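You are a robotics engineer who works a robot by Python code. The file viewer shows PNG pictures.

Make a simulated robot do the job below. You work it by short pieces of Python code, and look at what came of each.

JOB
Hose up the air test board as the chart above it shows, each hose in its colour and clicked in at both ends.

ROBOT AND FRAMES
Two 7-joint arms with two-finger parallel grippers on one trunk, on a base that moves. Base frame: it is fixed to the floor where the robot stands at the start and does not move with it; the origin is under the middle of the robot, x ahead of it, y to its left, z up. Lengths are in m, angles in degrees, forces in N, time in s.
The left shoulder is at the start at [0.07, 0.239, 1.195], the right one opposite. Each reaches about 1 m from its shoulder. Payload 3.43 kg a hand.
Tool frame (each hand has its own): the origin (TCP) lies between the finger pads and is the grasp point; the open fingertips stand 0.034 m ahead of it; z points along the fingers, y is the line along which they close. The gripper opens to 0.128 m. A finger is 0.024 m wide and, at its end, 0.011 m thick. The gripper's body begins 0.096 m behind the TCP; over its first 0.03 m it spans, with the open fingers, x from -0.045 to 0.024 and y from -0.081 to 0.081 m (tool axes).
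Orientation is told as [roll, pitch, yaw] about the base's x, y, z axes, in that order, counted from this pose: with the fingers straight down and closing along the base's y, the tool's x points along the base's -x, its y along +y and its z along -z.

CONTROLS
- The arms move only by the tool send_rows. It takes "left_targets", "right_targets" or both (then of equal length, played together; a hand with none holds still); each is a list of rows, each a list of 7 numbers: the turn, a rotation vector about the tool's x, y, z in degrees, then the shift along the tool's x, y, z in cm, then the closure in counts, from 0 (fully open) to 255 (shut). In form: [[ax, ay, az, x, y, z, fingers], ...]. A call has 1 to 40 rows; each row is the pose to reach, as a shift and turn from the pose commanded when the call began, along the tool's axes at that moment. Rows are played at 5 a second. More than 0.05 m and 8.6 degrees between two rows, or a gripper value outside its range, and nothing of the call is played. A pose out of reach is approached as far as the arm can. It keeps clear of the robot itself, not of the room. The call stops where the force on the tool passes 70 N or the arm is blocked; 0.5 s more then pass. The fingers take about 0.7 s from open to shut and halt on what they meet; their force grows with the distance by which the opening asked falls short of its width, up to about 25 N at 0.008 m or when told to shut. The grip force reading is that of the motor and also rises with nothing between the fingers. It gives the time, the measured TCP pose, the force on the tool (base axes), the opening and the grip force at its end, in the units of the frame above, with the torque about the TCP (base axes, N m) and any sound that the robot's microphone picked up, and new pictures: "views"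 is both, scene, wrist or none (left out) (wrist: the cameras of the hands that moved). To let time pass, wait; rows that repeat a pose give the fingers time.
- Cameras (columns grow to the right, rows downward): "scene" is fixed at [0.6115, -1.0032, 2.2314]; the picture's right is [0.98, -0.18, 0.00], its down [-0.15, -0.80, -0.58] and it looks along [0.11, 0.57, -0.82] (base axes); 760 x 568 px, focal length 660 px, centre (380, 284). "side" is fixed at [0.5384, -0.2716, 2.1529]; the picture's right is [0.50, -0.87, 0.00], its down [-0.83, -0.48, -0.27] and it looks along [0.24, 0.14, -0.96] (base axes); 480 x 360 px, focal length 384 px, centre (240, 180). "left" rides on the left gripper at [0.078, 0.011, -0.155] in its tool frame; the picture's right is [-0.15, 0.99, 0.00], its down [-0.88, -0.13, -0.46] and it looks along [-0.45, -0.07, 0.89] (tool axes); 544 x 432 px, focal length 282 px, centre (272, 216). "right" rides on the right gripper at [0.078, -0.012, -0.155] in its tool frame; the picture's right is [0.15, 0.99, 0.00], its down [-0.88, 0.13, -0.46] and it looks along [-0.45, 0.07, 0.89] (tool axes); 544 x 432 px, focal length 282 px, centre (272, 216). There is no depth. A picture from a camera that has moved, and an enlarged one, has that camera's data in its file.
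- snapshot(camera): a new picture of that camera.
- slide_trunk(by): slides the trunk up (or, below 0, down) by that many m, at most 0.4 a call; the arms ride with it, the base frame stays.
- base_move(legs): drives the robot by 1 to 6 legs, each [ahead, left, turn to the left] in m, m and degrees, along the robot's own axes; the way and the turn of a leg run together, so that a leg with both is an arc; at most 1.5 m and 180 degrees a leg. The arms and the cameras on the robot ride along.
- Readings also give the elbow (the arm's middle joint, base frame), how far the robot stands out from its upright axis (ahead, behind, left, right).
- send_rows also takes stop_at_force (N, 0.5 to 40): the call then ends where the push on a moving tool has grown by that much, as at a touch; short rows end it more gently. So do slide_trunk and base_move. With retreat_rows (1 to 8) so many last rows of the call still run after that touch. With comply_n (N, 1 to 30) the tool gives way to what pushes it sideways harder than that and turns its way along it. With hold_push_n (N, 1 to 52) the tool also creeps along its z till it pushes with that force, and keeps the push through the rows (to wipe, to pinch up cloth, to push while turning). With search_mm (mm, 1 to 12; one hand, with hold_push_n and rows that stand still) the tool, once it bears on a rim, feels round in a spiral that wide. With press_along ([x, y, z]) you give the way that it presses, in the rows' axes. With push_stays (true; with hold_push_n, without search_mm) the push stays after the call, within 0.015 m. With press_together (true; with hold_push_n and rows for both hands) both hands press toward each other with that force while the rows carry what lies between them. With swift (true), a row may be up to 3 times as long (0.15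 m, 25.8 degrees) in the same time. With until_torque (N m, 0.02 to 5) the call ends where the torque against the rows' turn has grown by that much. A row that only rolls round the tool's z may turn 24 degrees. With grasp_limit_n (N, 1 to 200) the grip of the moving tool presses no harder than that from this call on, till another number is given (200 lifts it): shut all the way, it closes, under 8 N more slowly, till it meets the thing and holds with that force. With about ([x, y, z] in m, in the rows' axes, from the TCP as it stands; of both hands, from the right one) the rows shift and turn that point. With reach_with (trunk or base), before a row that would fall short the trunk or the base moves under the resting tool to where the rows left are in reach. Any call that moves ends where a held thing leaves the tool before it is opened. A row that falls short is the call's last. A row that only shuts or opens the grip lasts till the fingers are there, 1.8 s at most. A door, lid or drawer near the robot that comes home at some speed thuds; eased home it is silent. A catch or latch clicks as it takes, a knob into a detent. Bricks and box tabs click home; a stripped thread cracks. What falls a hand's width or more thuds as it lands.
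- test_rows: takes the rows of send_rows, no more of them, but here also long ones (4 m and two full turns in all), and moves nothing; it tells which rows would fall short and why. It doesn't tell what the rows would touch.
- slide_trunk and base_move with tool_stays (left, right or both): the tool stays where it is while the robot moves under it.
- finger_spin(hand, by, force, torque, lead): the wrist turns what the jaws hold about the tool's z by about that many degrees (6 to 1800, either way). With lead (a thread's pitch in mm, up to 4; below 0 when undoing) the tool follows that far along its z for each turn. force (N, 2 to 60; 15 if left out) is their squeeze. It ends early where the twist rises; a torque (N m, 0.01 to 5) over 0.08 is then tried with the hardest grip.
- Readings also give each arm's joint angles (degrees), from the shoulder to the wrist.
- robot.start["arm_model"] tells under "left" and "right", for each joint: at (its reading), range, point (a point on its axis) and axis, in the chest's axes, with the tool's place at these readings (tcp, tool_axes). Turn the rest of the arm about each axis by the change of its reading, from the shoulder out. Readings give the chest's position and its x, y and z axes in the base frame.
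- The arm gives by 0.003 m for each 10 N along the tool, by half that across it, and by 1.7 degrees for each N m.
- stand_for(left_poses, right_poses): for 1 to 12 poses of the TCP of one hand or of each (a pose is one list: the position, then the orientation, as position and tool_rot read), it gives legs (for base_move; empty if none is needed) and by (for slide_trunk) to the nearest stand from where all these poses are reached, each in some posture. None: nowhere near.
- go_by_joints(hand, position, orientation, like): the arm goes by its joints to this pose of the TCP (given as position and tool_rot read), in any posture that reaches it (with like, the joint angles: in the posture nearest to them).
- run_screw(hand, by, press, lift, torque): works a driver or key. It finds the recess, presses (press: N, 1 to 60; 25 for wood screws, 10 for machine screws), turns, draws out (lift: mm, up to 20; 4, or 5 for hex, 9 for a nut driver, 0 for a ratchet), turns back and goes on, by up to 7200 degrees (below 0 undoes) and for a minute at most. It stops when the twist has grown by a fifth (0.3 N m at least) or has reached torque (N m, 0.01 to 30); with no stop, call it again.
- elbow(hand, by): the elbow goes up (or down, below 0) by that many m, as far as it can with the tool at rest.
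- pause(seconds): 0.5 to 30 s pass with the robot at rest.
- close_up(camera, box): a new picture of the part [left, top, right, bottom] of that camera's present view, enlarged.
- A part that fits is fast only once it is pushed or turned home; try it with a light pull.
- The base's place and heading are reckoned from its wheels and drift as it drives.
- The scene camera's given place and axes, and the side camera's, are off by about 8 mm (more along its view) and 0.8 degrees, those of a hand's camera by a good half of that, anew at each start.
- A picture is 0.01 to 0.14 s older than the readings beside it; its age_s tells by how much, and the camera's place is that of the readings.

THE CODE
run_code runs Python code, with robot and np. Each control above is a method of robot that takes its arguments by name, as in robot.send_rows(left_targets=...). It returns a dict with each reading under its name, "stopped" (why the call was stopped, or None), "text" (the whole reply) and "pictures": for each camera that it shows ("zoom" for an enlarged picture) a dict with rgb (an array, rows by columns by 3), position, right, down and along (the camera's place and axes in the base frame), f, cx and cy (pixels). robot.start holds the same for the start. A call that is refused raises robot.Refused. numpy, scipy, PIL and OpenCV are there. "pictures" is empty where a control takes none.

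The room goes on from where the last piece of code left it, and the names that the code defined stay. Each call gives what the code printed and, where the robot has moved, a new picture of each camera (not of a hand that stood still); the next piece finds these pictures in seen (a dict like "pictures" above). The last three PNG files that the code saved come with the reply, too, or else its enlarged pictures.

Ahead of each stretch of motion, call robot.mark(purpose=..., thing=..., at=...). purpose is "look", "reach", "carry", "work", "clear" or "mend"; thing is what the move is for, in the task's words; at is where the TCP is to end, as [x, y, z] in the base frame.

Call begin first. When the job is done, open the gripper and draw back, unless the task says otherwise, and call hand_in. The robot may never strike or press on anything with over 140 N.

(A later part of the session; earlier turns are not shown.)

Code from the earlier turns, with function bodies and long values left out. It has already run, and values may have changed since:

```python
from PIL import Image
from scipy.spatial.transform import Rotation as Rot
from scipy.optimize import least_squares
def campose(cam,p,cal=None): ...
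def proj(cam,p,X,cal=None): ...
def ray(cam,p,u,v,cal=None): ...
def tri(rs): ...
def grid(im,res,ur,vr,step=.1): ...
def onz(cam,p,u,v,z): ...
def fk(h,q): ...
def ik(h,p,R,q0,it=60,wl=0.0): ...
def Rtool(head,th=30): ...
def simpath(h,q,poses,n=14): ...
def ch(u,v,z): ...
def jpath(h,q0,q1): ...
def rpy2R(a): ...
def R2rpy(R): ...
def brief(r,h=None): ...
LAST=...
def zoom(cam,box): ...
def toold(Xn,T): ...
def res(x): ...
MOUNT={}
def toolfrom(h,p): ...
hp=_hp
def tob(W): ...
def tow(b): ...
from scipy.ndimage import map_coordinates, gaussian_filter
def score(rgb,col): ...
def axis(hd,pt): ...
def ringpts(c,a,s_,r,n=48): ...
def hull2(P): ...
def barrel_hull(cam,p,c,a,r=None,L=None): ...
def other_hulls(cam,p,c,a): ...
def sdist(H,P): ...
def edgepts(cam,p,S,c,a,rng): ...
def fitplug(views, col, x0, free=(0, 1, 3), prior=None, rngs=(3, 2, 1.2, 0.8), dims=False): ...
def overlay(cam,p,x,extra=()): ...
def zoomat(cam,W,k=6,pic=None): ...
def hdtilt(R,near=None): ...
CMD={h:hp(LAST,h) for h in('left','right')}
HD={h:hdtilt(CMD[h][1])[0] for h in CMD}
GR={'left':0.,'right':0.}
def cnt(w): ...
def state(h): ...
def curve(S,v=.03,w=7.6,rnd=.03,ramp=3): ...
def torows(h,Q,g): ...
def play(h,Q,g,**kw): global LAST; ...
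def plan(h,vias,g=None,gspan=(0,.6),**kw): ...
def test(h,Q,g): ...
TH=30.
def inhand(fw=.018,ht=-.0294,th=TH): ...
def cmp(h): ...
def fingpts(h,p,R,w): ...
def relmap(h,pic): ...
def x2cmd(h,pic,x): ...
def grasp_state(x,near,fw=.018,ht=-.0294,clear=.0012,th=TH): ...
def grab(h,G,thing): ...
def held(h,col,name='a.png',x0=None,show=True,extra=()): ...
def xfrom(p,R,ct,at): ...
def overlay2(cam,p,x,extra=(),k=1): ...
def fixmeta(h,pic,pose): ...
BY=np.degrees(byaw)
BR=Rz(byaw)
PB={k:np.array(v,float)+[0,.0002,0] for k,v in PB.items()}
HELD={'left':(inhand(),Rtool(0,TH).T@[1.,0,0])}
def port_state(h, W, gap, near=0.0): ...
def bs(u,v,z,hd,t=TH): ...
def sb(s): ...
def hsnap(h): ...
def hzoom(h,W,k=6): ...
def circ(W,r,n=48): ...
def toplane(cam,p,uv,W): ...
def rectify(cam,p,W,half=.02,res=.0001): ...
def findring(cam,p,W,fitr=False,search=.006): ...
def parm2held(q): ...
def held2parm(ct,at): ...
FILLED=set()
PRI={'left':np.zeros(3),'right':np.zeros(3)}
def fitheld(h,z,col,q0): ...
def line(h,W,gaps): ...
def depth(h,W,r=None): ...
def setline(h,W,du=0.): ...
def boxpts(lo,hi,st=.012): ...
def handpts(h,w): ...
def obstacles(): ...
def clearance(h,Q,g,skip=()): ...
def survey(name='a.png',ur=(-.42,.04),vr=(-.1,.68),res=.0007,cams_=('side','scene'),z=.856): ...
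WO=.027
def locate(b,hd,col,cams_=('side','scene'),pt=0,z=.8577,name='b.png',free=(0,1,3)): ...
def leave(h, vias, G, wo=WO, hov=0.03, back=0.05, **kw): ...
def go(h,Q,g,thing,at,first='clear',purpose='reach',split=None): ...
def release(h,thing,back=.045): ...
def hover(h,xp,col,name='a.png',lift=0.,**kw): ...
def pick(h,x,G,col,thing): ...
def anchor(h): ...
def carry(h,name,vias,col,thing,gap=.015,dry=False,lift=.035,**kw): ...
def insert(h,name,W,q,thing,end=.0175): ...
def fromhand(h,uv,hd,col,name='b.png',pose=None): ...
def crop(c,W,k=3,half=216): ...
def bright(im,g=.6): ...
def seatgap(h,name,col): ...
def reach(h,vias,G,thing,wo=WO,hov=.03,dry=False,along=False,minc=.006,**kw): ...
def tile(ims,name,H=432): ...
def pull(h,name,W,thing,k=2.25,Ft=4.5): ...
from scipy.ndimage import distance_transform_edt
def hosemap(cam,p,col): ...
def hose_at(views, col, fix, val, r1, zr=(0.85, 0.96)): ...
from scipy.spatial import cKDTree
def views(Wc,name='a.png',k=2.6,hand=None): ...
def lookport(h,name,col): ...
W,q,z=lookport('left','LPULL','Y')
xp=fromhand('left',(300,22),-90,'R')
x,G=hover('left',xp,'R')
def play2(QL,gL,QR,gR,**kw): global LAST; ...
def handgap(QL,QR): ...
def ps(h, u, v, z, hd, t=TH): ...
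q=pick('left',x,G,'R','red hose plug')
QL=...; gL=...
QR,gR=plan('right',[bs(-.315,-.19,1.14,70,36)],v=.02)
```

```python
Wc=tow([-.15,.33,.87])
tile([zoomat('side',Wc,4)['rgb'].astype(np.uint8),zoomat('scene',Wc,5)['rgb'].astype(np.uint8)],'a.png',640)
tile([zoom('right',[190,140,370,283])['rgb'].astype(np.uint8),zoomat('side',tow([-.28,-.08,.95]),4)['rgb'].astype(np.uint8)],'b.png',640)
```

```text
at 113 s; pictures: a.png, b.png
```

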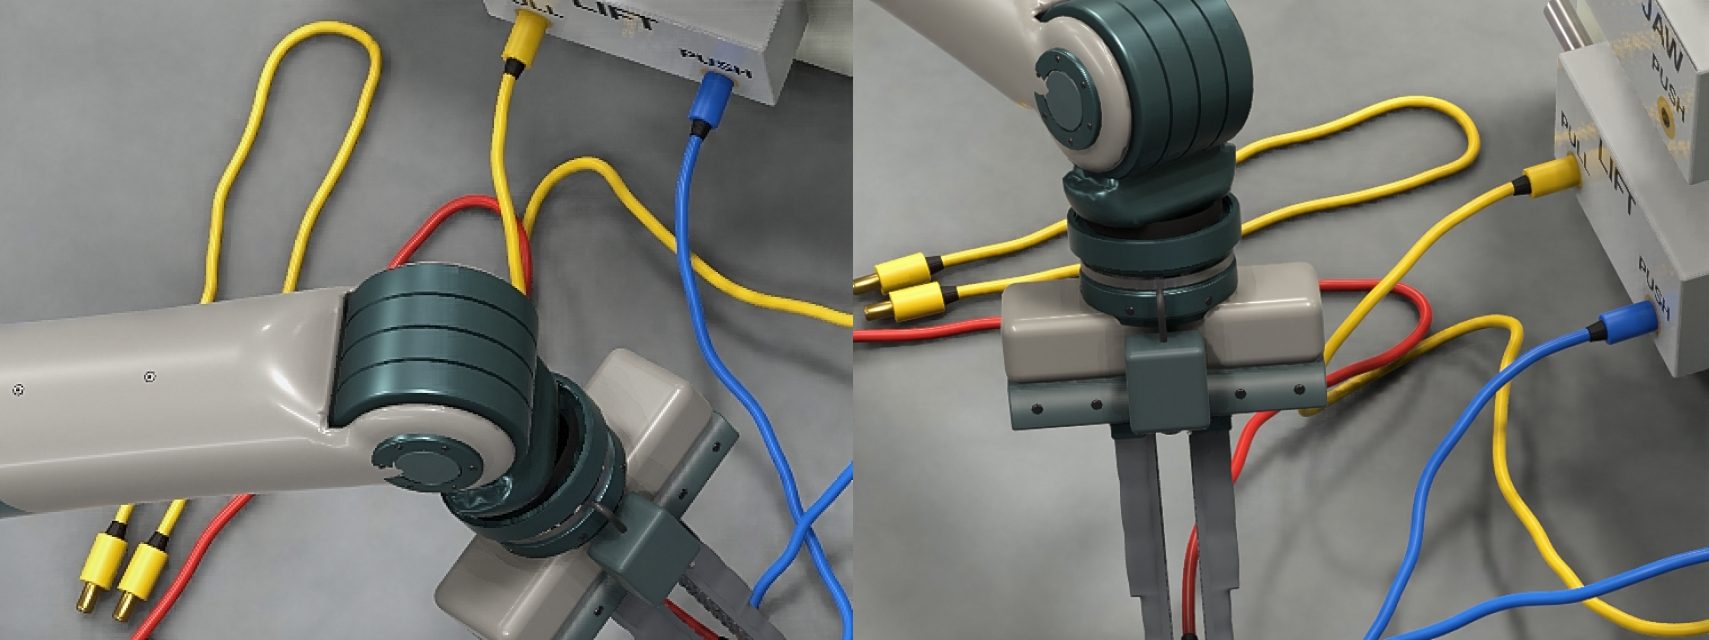

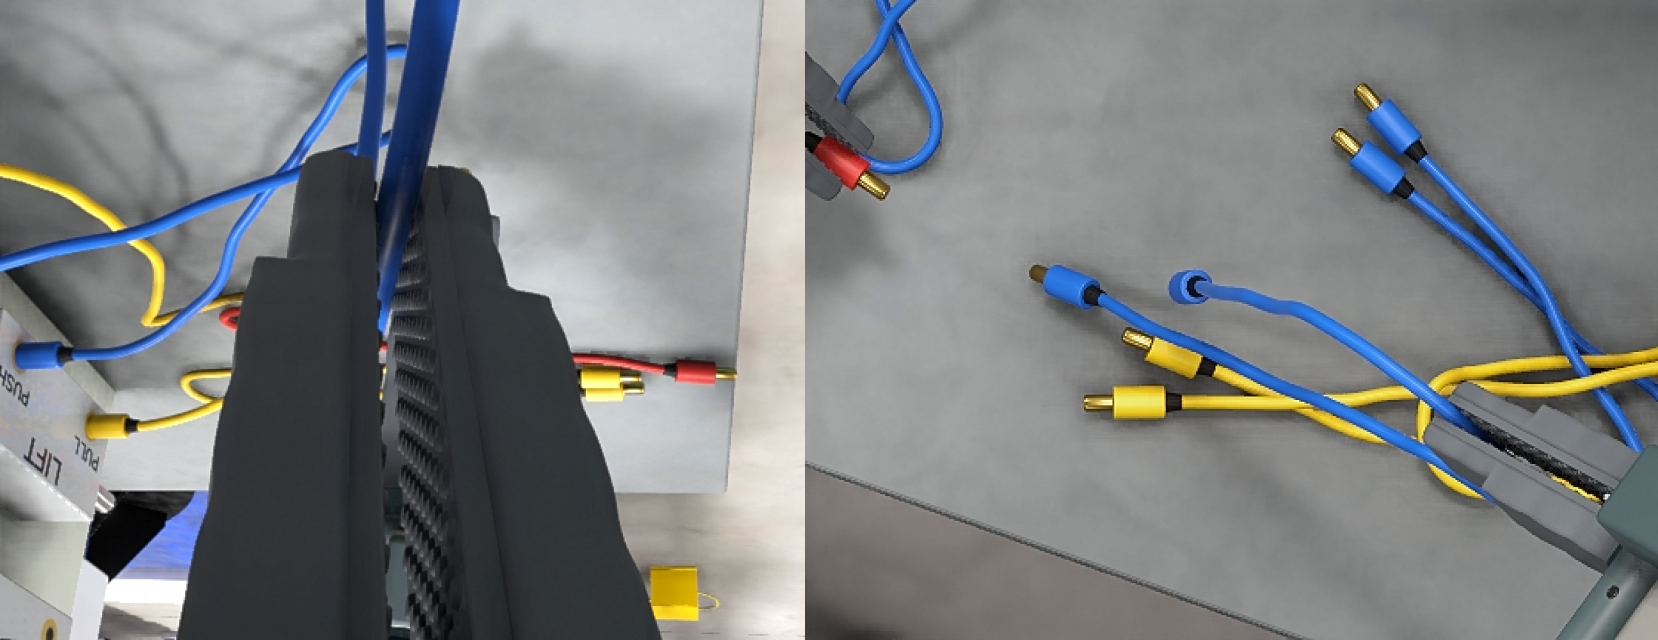

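```python
Q,g=plan('left',[ps('left',-.275,.12,1.0,-100,28),ps('left',-.27,.22,1.13,-80,30),ps('left',-.25,.32,1.19,-50,32)],v=.025)
clearance('left',Q,g); t=test('left',Q,g); assert 'every row' in t
robot.mark(purpose='carry',thing='red hose to the free left end of the bench',at=Q[-1,:3].tolist())
r=play('left',Q,g)
views(tow([-.25,.35,.95]),k=2.4)
```

```text
near: {}
18 rows: every row is in reach
t 118.0 stopped None err mm [-0.1 -1.   1.7] deg [ 0.3 -0.1 -0.2] F(board) [-0.7  1.  -1.1] w 0.0135 gf 25.1 q [99.8, 70.8, -60.9, 115.9, 110.7, -90.3, 1.7] ["left joints allow a turn about the tool's z of: [170.0, -170.0]"]
at 118 s; pictures: scene, left, side, a.png
```

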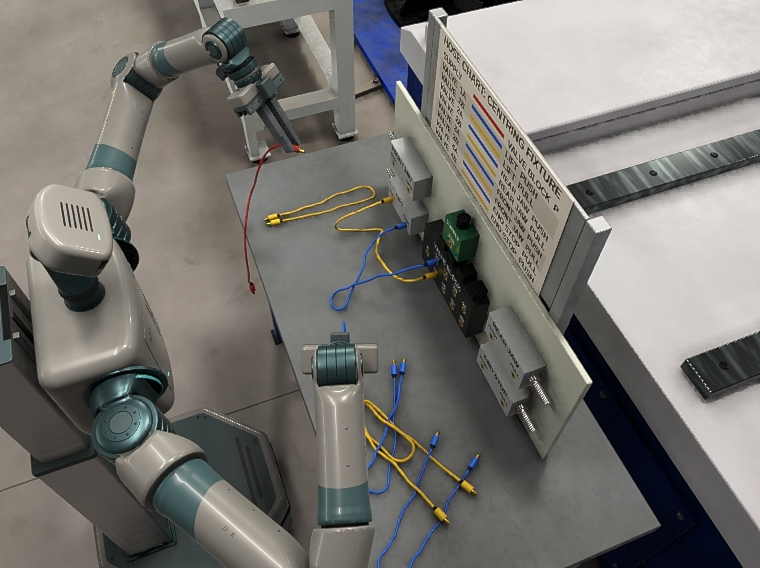

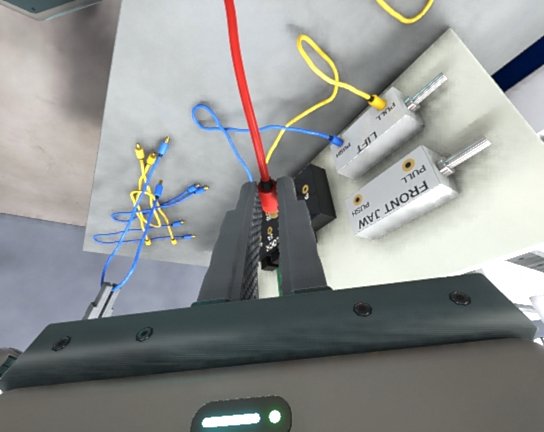

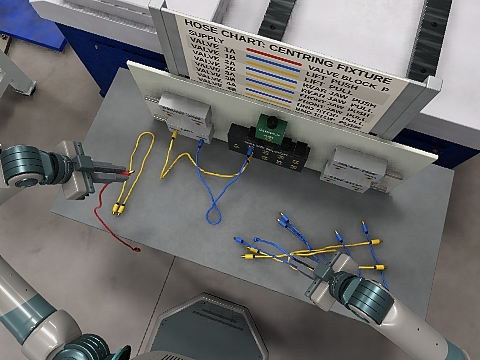

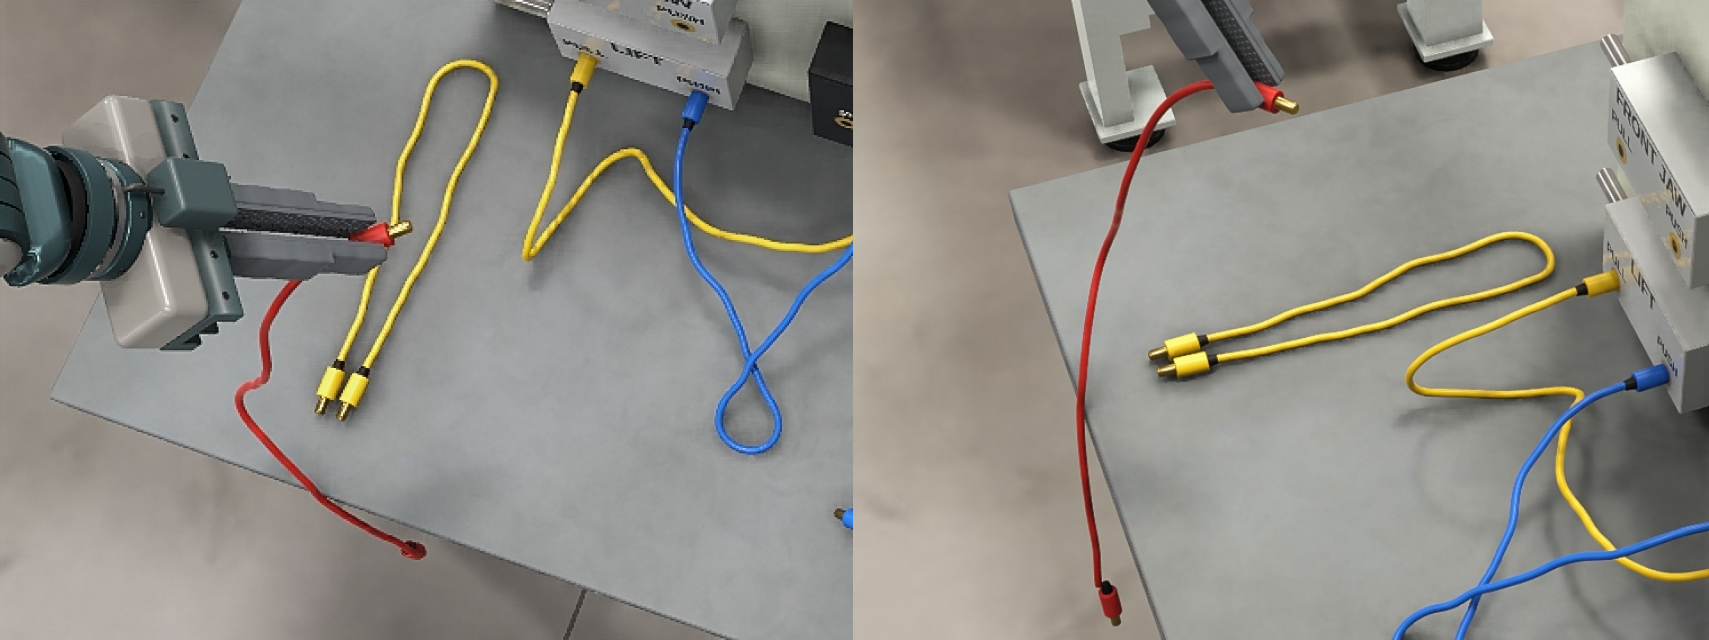

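```python
SN={c:robot.snapshot(camera=c)['pictures'][c] for c in('scene','side')}
def tri2(uv_scene,uv_side):
    rs=[ray('scene',SN['scene'],*uv_scene),ray('side',SN['side'],*uv_side)]; Wd=tri(rs); return tob(Wd),round(float(np.linalg.norm(np.cross(Wd-rs[0][0],rs[0][1])))*1000,1)
print(tri2((252.5,287.5),(136.5,249.5)))
print(tri2((250,200),(97,212)),tri2((255,175),(101,205)))
```

```text
(array([-0.4159,  0.3652,  0.6656]), 0.6)
(array([-0.3534,  0.4652,  0.9129]), 5.1) (array([-0.3379,  0.399 ,  1.0628]), 2.6)
at 120 s; pictures: none, as the robot has not moved
```

```python
Q,g=plan('left',[ps('left',-.33,.30,1.26,-45,38),ps('left',-.325,.27,1.44,-35,48),ps('left',-.225,.21,1.44,-25,48)],v=.024,rnd=.05)
clearance('left',Q,g); t=test('left',Q,g); assert 'every row' in t
robot.mark(purpose='mend',thing='red hose: dangling plug back over the bench',at=Q[-1,:3].tolist())
r=play('left',Q,g)
```

```text
near: {}
19 rows: every row is in reach
t 125.1 stopped None err mm [ 0.  -2.5  0.4] deg [ 0.1  0.3 -0. ] F(board) [ 0.5 -0.3 -0.7] w 0.0135 gf 25.1 q [125.9, 47.0, -60.5, 104.4, 99.6, -98.1, 41.0] ["left joints allow a turn about the tool's z of: [210.0, -130.0]"]
at 125 s; pictures: scene, left, side
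```

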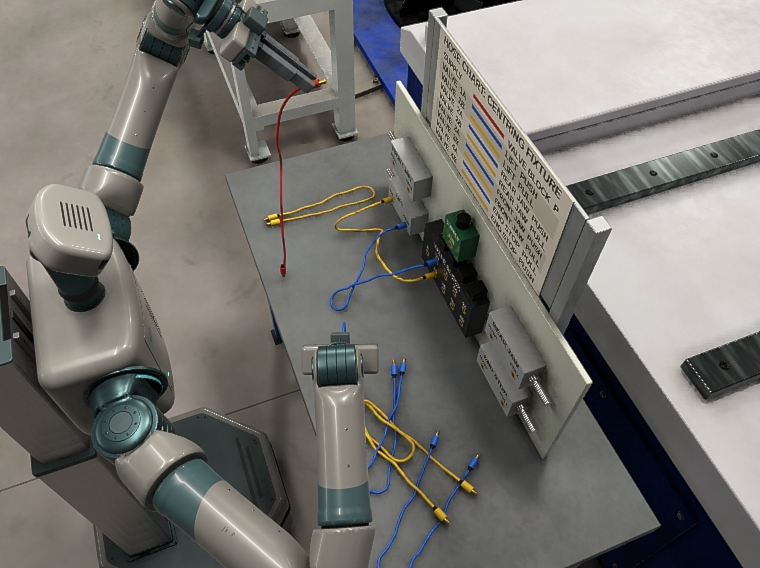

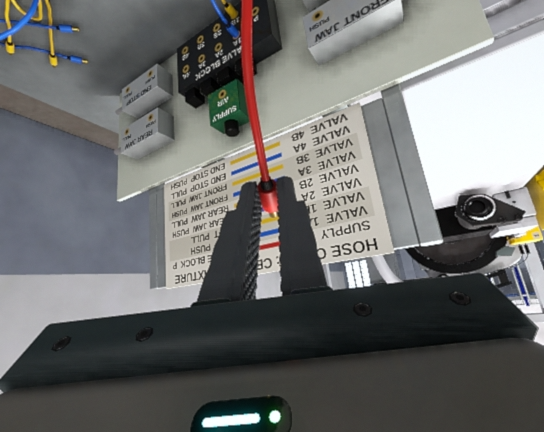

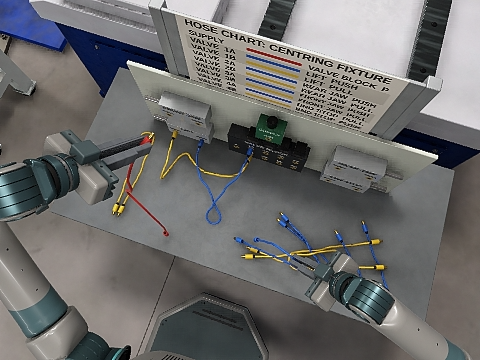

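```python
SN={c:robot.snapshot(camera=c)['pictures'][c] for c in('scene','side')}
def blob(c,uv,col,rad=5):
    S=score(SN[c]['rgb'],col); u,v=int(uv[0]),int(uv[1]); D=distance_transform_edt(S>45)[v-rad:v+rad+1,u-rad:u+rad+1]; w=D**4; yy,xx=np.mgrid[v-rad:v+rad+1,u-rad:u+rad+1]; return (w*xx).sum()/w.sum()+.5,(w*yy).sum()/w.sum()+.5
print(tri2(blob('scene',(283,270),'R'),blob('side',(166,233),'R')))
```

```text
code63:4: RuntimeWarning: invalid value encountered in scalar divide
  S=score(SN[c]['rgb'],col); u,v=int(uv[0]),int(uv[1]); D=distance_transform_edt(S>45)[v-rad:v+rad+1,u-rad:u+rad+1]; w=D**4; yy,xx=np.mgrid[v-rad:v+rad+1,u-rad:u+rad+1]; return (w*xx).sum()/w.sum()+.5,(w*yy).sum()/w.sum()+.5
(array([nan, nan, nan]), nan)
at 128 s; pictures: none, as the robot has not moved
```

```python
for k in range(3):
    SN={c:robot.snapshot(camera=c)['pictures'][c] for c in('scene','side')}
    out=[]
    for c,(x0,y0,x1,y1) in(('scene',(240,235,340,320)),('side',(125,200,205,265))):
        S=score(SN[c]['rgb'],'R')[y0:y1,x0:x1]; S=gaussian_filter(np.clip(S-20,0,None),1.8); j=np.unravel_index(S.argmax(),S.shape); out.append((j[1]+x0+.5,j[0]+y0+.5))
    print(out,tri2(*out))
views(tow([-.28,.25,.95]),k=2.4)
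```

```text
[(np.float64(292.5), np.float64(269.5)), (np.float64(140.5), np.float64(200.5))] (array([-0.2503,  0.4523,  0.5819]), 27.0)
[(np.float64(292.5), np.float64(269.5)), (np.float64(140.5), np.float64(200.5))] (array([-0.2503,  0.4523,  0.5819]), 27.0)
[(np.float64(292.5), np.float64(269.5)), (np.float64(140.5), np.float64(200.5))] (array([-0.2503,  0.4523,  0.5819]), 27.0)
at 128 s; pictures: a.png
```

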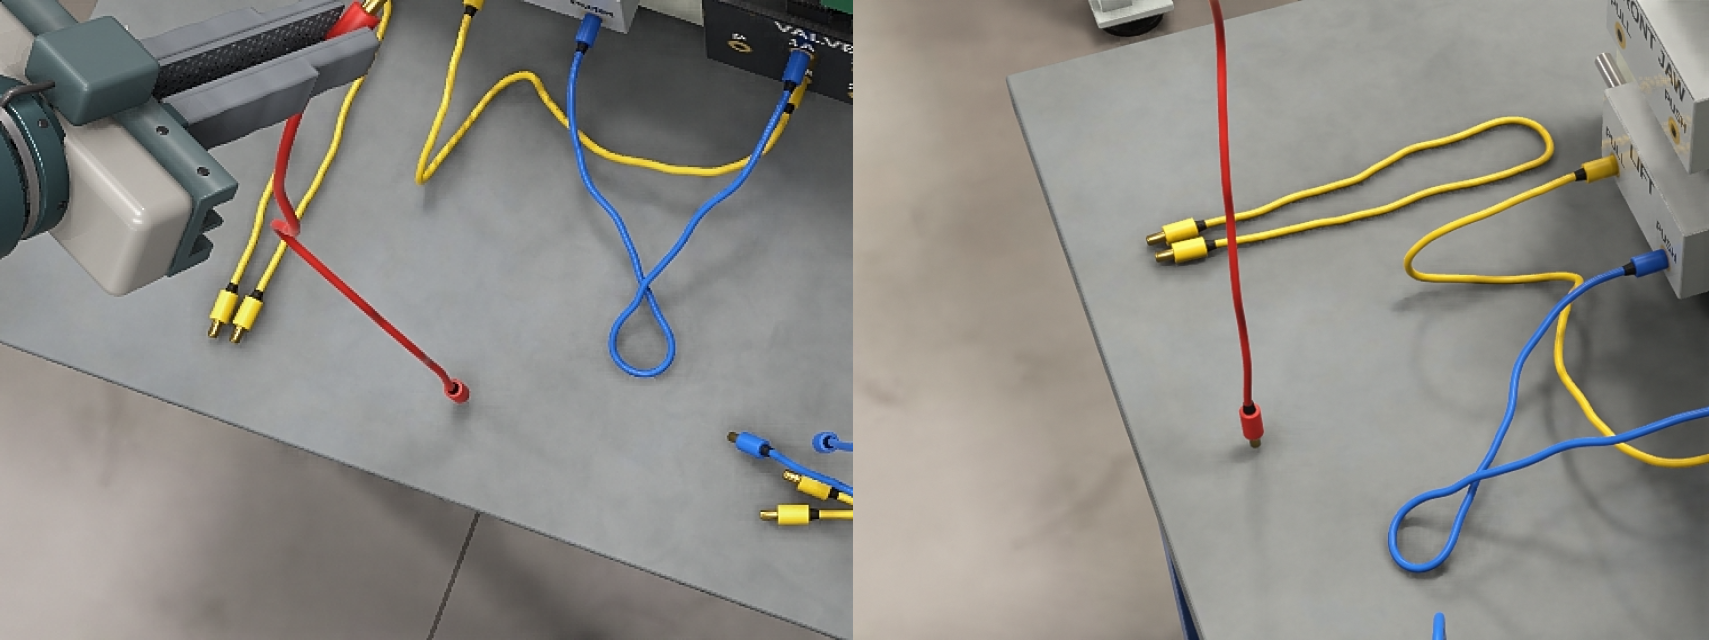

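```python
W,q,z=carry('left','P',[ps('left',-.225,.19,1.39,-22,46),ps('left',-.225,.10,1.31,-12,42),ps('left',-.19,.085,1.13,0,34),ps('left',-.12,.10,.99,0,30)],'R','red hose to VALVE BLOCK P',lift=0,v=.026,rnd=.05)
views(tow([-.25,.2,.9]),'b.png',k=2.3)
```

```text
near: {'plug1A': (0.0167, 25), 'plug1B': (0.0258, 25), 'valve': (0.0294, 25)}
26 rows: every row is in reach
t 133.8 stopped None err mm [ 2.3  1.3 -0.9] deg [ 0.4 -0.2  0.3] F(board) [ 0.  -0.5 -0.4] w 0.0134 gf 24.9 q [92.6, 28.3, -93.6, 100.3, 63.3, -79.0, 75.3] ["left joints allow a turn about the tool's z of: [260.0, -130.0]"]
held [ 18.18  -0.16 -29.14] [-0.6  1.2] {'n': 49, 'med': 0.36}
ports [('P', 53), ('2A', 119), ('2B', 121), ('3A', 120), ('3B', 118), ('4A', 118), ('4B', 112)]
board offset mm [ 0.38 -2.77  0.29] prior [-0.6 -2.3  0.6] rot deg [-0.33  0.54 -0.02] res 1.0
at 134 s; pictures: scene, left, side, a.png, b.png
```

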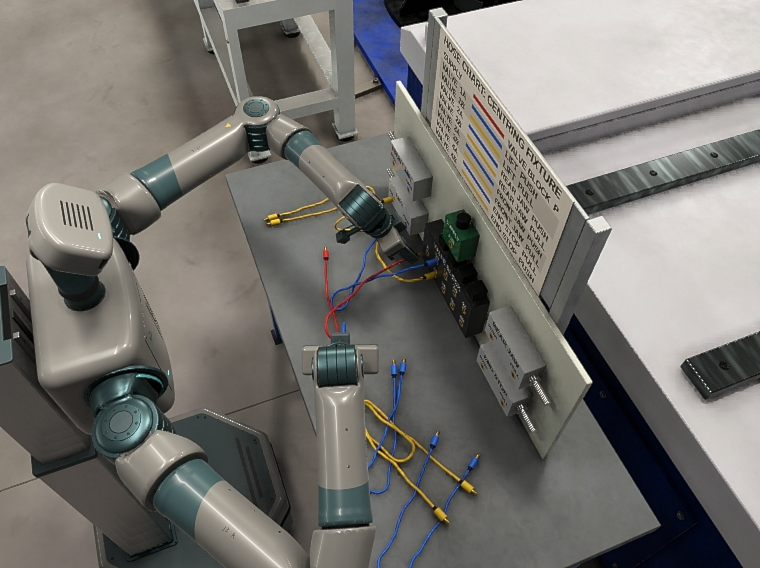

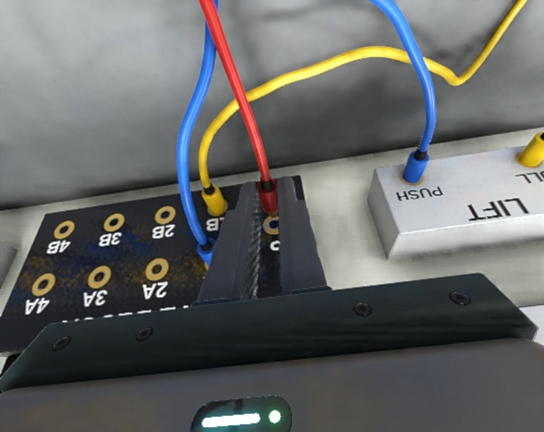

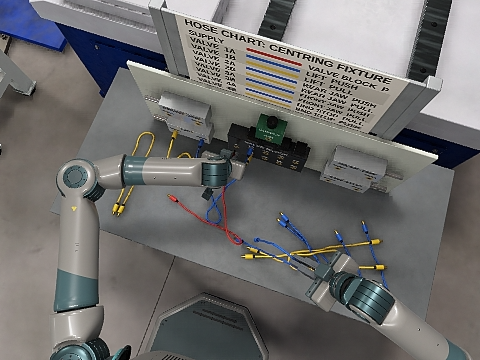

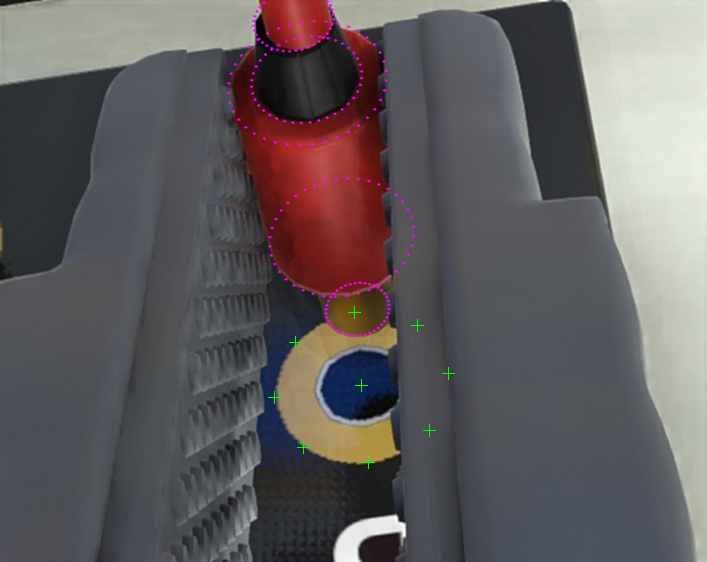

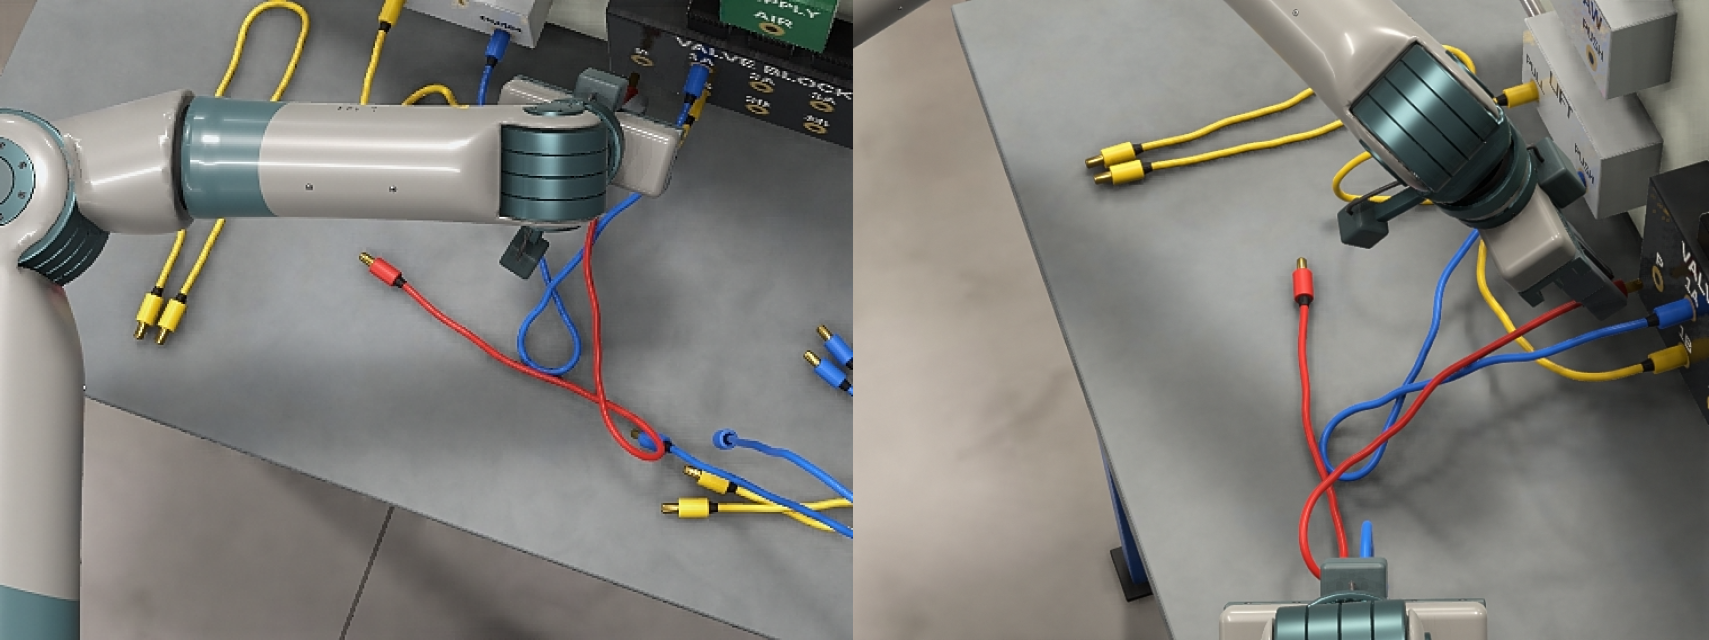

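```python
ok=insert('left','P',W,q,'red hose into VALVE BLOCK P',end=.017)
survey(ur=(-.42,.04),vr=(-.2,.58))
```

```text
t 136.6 stopped None err mm [-3.6  1.   2.2] deg [0.3 0.5 0.2] F(board) [-12.1   1.7   3.3] w 0.0134 gf 24.6 q [92.3, 26.2, -92.9, 93.4, 65.0, -77.9, 70.4] ["left joints allow a turn about the tool's z of: [250.0, -170.0]", 'heard: snap']
tip rel. port [13.2   1.41  1.88]
t 137.5 stopped None err mm [3.9 1.4 0.9] deg [ 0.6 -0.4  0.2] F(board) [ 2.4 -0.1  0.9] w 0.0134 gf 25.0 q [92.2, 26.8, -92.9, 95.0, 63.8, -77.8, 71.5] ["left joints allow a turn about the tool's z of: [250.0, -140.0]"]
pull 2.4 N (mean [2.37, 0.43, 1.61]), moved -0.54 mm -> CHECK
at 138 s; pictures: scene, left, side, b.png, a.png
```

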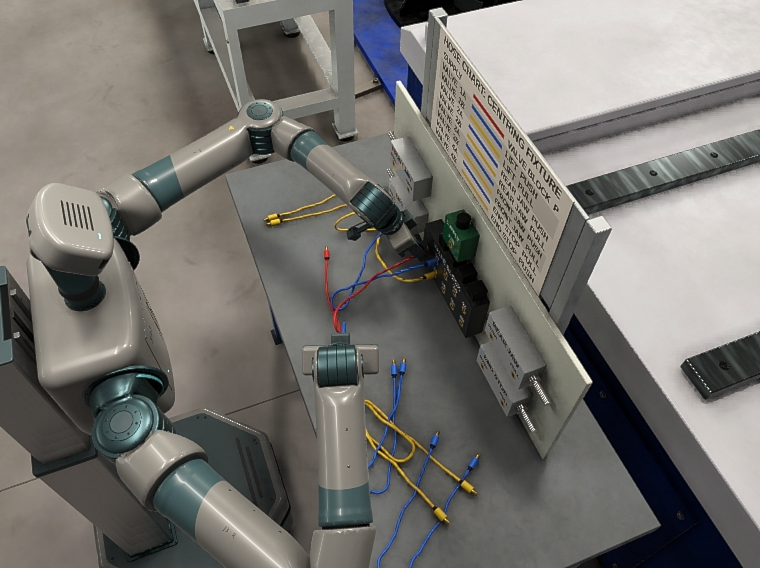

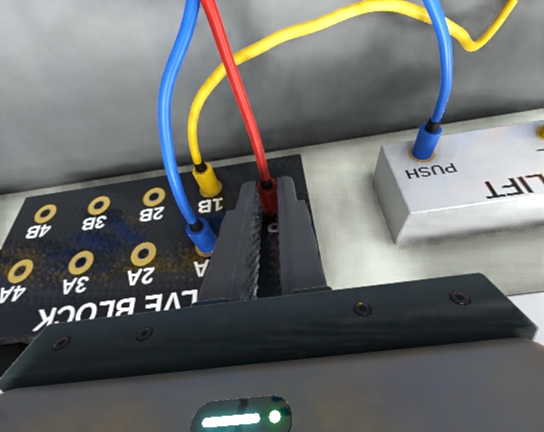

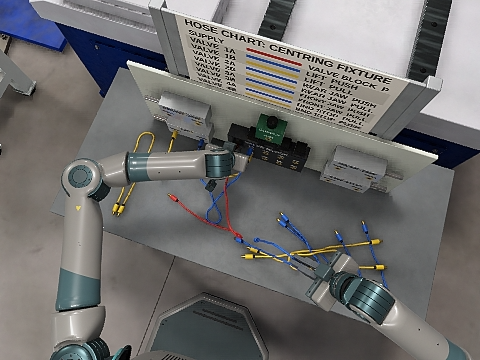

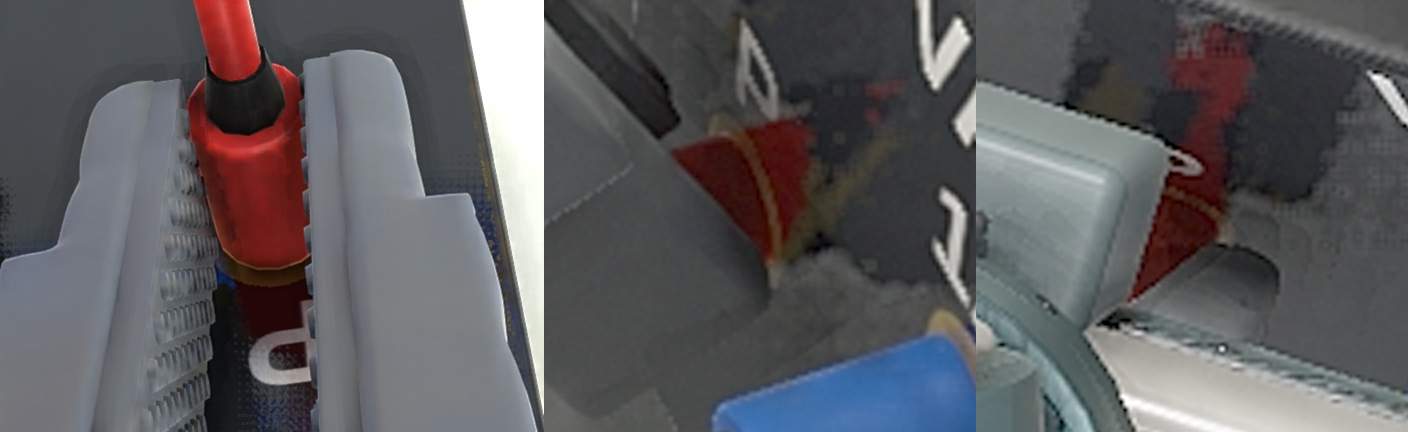

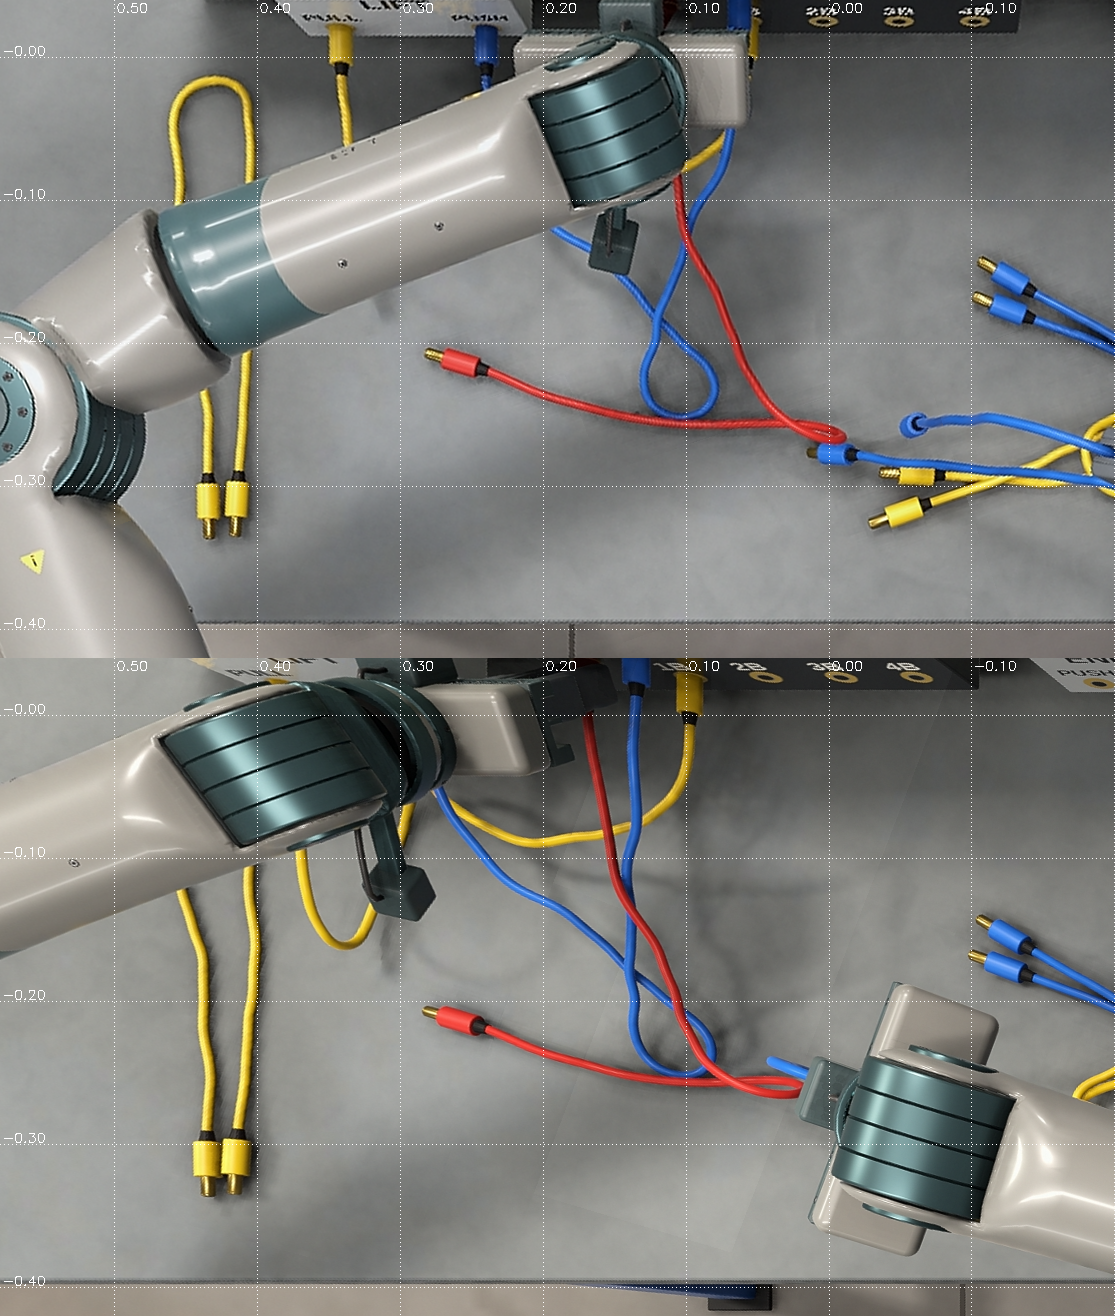

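```python
FILLED.add('P')
pull.__defaults__=(2.15,5.0)
def reach(h,vias,G,thing,wo=WO,hov=.03,dry=False,along=False,minc=.006,gspan=(0,.6),**kw):
    d=-Rtool(*G[3:])[:,2] if along else np.array([0,0,1.])
    Q,g=plan(h,list(vias)+[G+np.r_[d*(hov+.04),0,0],G+np.r_[d*hov,0,0]],g=cnt(wo),gspan=gspan,**kw)
    c=clearance(h,np.vstack([Q,G]),np.r_[g,g[-1]]); t=test(h,np.vstack([Q,G]) if len(Q)<40 else Q,np.r_[g,g[-1]][:40])
    if dry: return
    assert 'every row' in t and all(v[0]>minc for v in c.values())
    robot.mark(purpose='reach',thing=thing,at=G[:3].tolist()); return play(h,Q,g)
xp=locate((-.306,.415),-180,'Y',cams_=('side',)); xa=locate((-.308,.435),-180,'Y',cams_=('side',))
G=grasp_state(xp,BY-180); G0=G+np.r_[-axis(G[3],0)*.024,0,0]; print(sb(G0))
release('left','red hose at VALVE BLOCK P')
reach('left',[bs(-.13,.2,1.06,-45),bs(-.23,.39,1.02,-140)],G0,'yellow hose plug',wo=.010,gspan=(.2,.7))
x,G=hover('left',xp,'Y')
```

```text
plug [-0.3087  0.414   0.8577] -182.9 0.0 {'n': [63], 'med': 0.18008310584865875}
plug [-0.3102  0.4339  0.8577] -178.9 0.0 {'n': [64], 'med': 0.15354989957287452}
[  -0.2668    0.4119    0.8871 -182.8572   30.    ]
t 140.4 stopped None err mm [1.9 1.5 0.3] deg [ 0.1  0.2 -0. ] F(board) [0.4 0.1 0.2] w 0.0274 gf 0.0 q [95.0, 28.0, -90.6, 99.0, 67.1, -81.9, 72.7] ["left joints allow a turn about the tool's z of: [250.0, -120.0]"]
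near: {'plug1A': (0.019, 0), 'plugP': (0.0275, 0)}
30 rows: every row is in reach
t 146.8 stopped None err mm [1.5 1.7 0.3] deg [-0.   0.1  0.2] F(board) [-0.2  0.   0.7] w 0.0098 gf 0.0 q [88.6, 56.3, -98.1, 91.8, 105.3, -105.9, -146.1] ["left joints allow a turn about the tool's z of: [20.0, -330.0]"]
plug [-0.3085  0.4121  0.8577] -183.7 -1.2 r 7.32 {'n': [44], 'med': 0.01449410944354372} move [-24.4  -0.9 -29.6] [-0.9 -1.2]
at 147 s; pictures: scene, left, side, b.png, a.png
```

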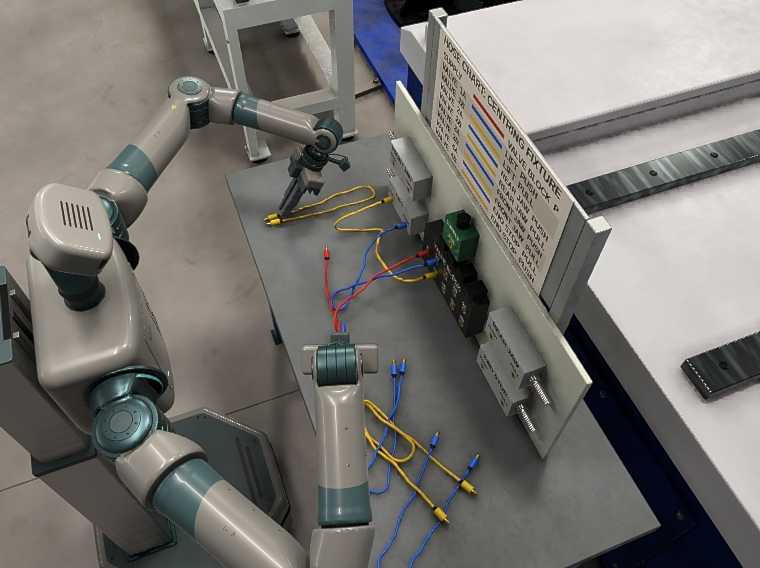

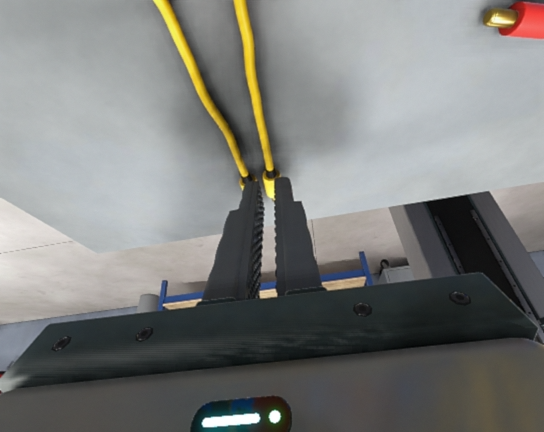

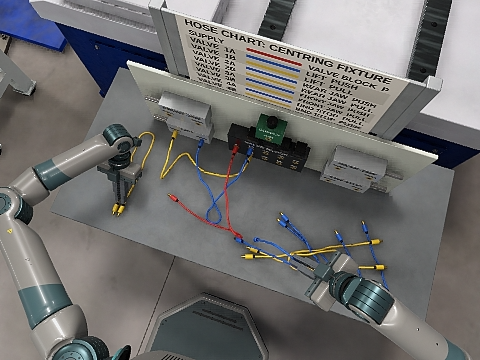

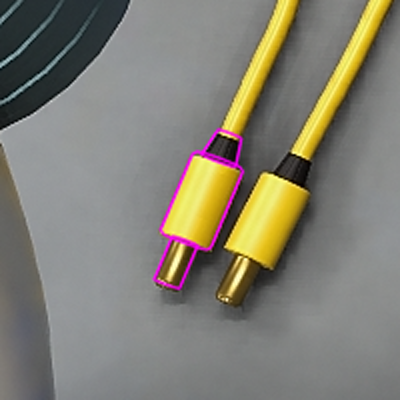

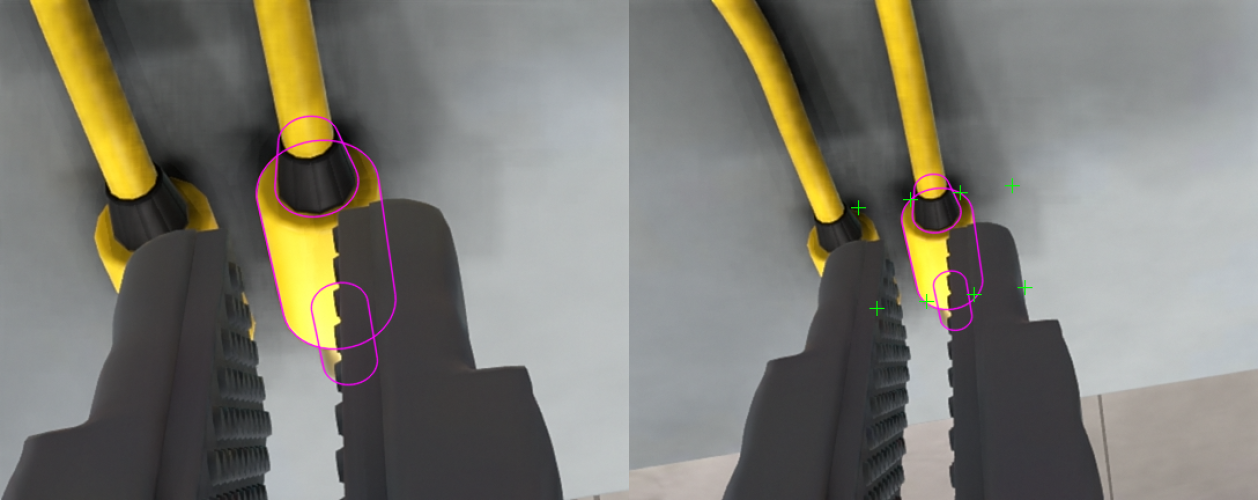

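```python
def wedge(h,G,thing,back=.024,wide=.050):
    a=np.r_[axis(G[3],0),0,0]; G0=G-a*back
    Q,g=plan(h,[G0],v=.015,ramp=2)
    Q=np.vstack([Q,G0,G0,G0+a*back*.15,G0+a*back*.55,G]); g=np.r_[g,g[-1],cnt(.03),cnt(wide),cnt(wide),cnt(wide)]
    robot.mark(purpose='reach',thing=thing,at=G[:3].tolist()); return play(h,Q,g)
r=wedge('left',G,'yellow hose plug')
x,G=hover('left',x,'Y')
```

```text
t 150.1 stopped None err mm [ 0.8  2.6 -0.1] deg [ 0.1  0.2 -0.2] F(board) [-0.1 -0.1  0.1] w 0.0502 gf 0.1 q [86.3, 59.0, -99.2, 97.2, 102.9, -101.7, -145.1] ["left joints allow a turn about the tool's z of: [20.0, -320.0]"]
plug [-0.3075  0.4105  0.8581] -183.6 -1.6 r 7.25 {'n': [66], 'med': 0.01495355372981218} move [ 0.8 -1.5  0.5] [ 0.1 -0.4]
at 150 s; pictures: scene, left, side, a.png
```

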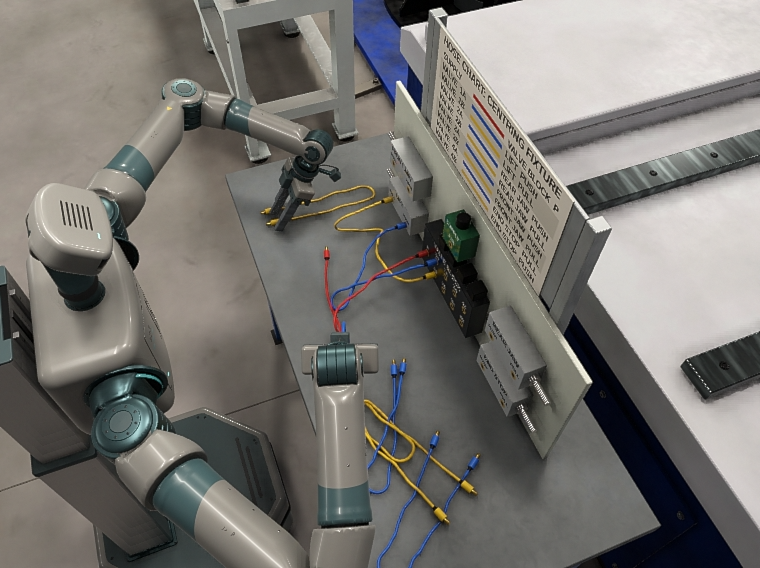

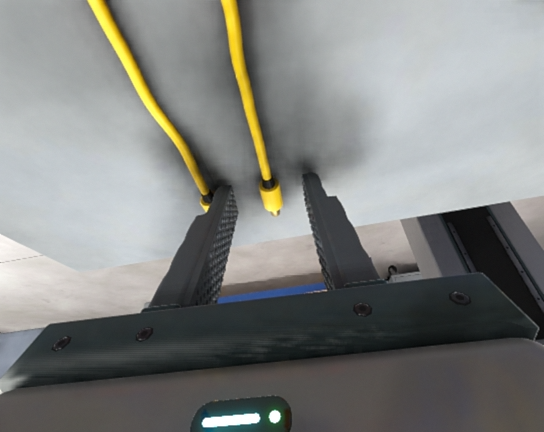

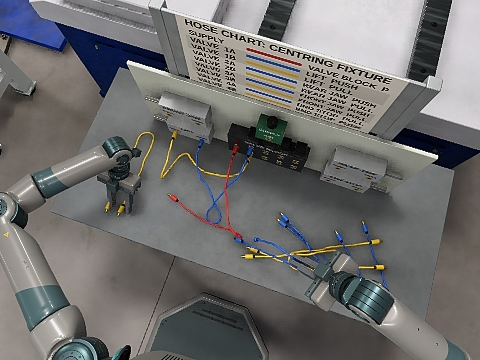

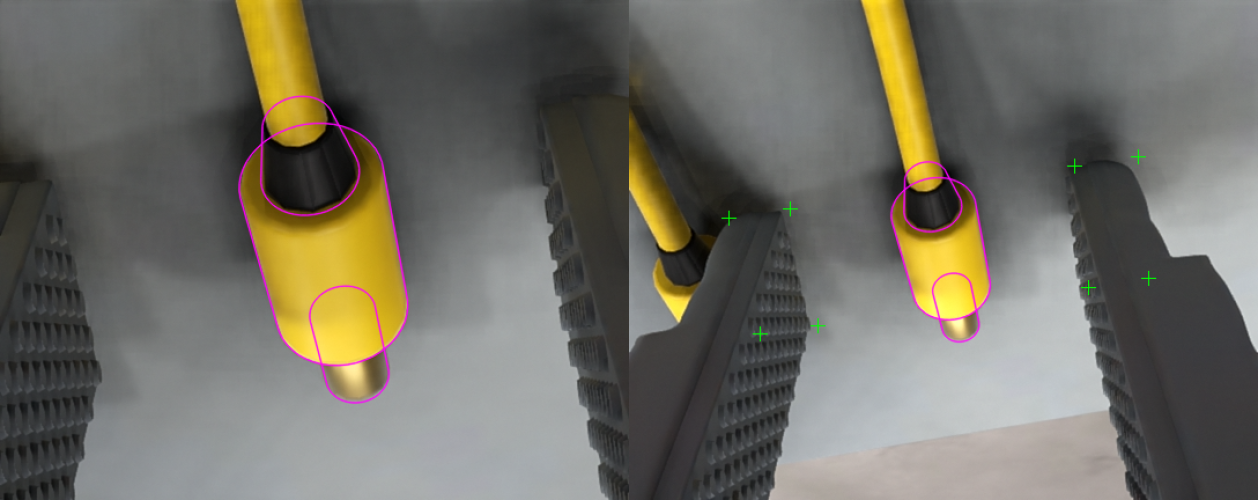

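```python
def blend(h,x,w=.35,r0=.00733):
    o=CMD[h][0]+CMD[h][1]@MOUNT[h][0]; y=x.copy(); y[:3]=o+(x[:3]-o)*(1+w*(r0/x[5]-1)); return y
x=blend('left',x); G=grasp_state(x,HD['left'],clear=.0008)
q=pick('left',x,G,'Y','yellow hose plug')
assert .012<LAST['left_width']<.0148
W,q,z=carry('left','FPULL',[ps('left',-.29,.37,.99,-140),ps('left',-.21,.315,1.07,-60),ps('left',-.12,.315,1.065,-3)],'Y','yellow hose to FRONT JAW PULL',lift=.04)
views(tow([-.2,.35,.9]),'b.png',k=2.3)
```

```text
t 151.4 stopped None err mm [1.6 1.5 0.7] deg [0.3 0.  0.4] F(board) [ 0.6 -0.1  0.3] w 0.0136 gf 25.1 q [86.4, 59.0, -99.0, 97.7, 102.6, -101.5, -144.1] ["left joints allow a turn about the tool's z of: [20.0, -320.0]"]
planned [ 18.   -0.  -29.4] [ 0. -0.] held [ 18.12  -0.01 -29.25] [-0.   0.9] {'n': 49, 'med': 0.4}
near: {'cyl11.0': (0.0293, 30)}
31 rows: every row is in reach
t 158.1 stopped None err mm [-1.5  0.   0.8] deg [ 0.  -0.2 -0.2] F(board) [-1.2 -0.6 -1.1] w 0.0136 gf 25.0 q [108.0, 51.8, -99.5, 102.0, 78.8, -73.4, 52.2] ["left joints allow a turn about the tool's z of: [220.0, -120.0]"]
held [ 18.01  -0.09 -29.37] [-0.8  1.1] {'n': 49, 'med': 0.48}
ports [('FPUSH', 111), ('FPULL', 66)]
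board offset mm [ 3.68  0.04 -1.28] prior [ 3.2 -1.  -1.1] rot deg [-0.07 -0.01  0.07] res 0.1
at 160 s; pictures: scene, left, side, a.png, b.png
```

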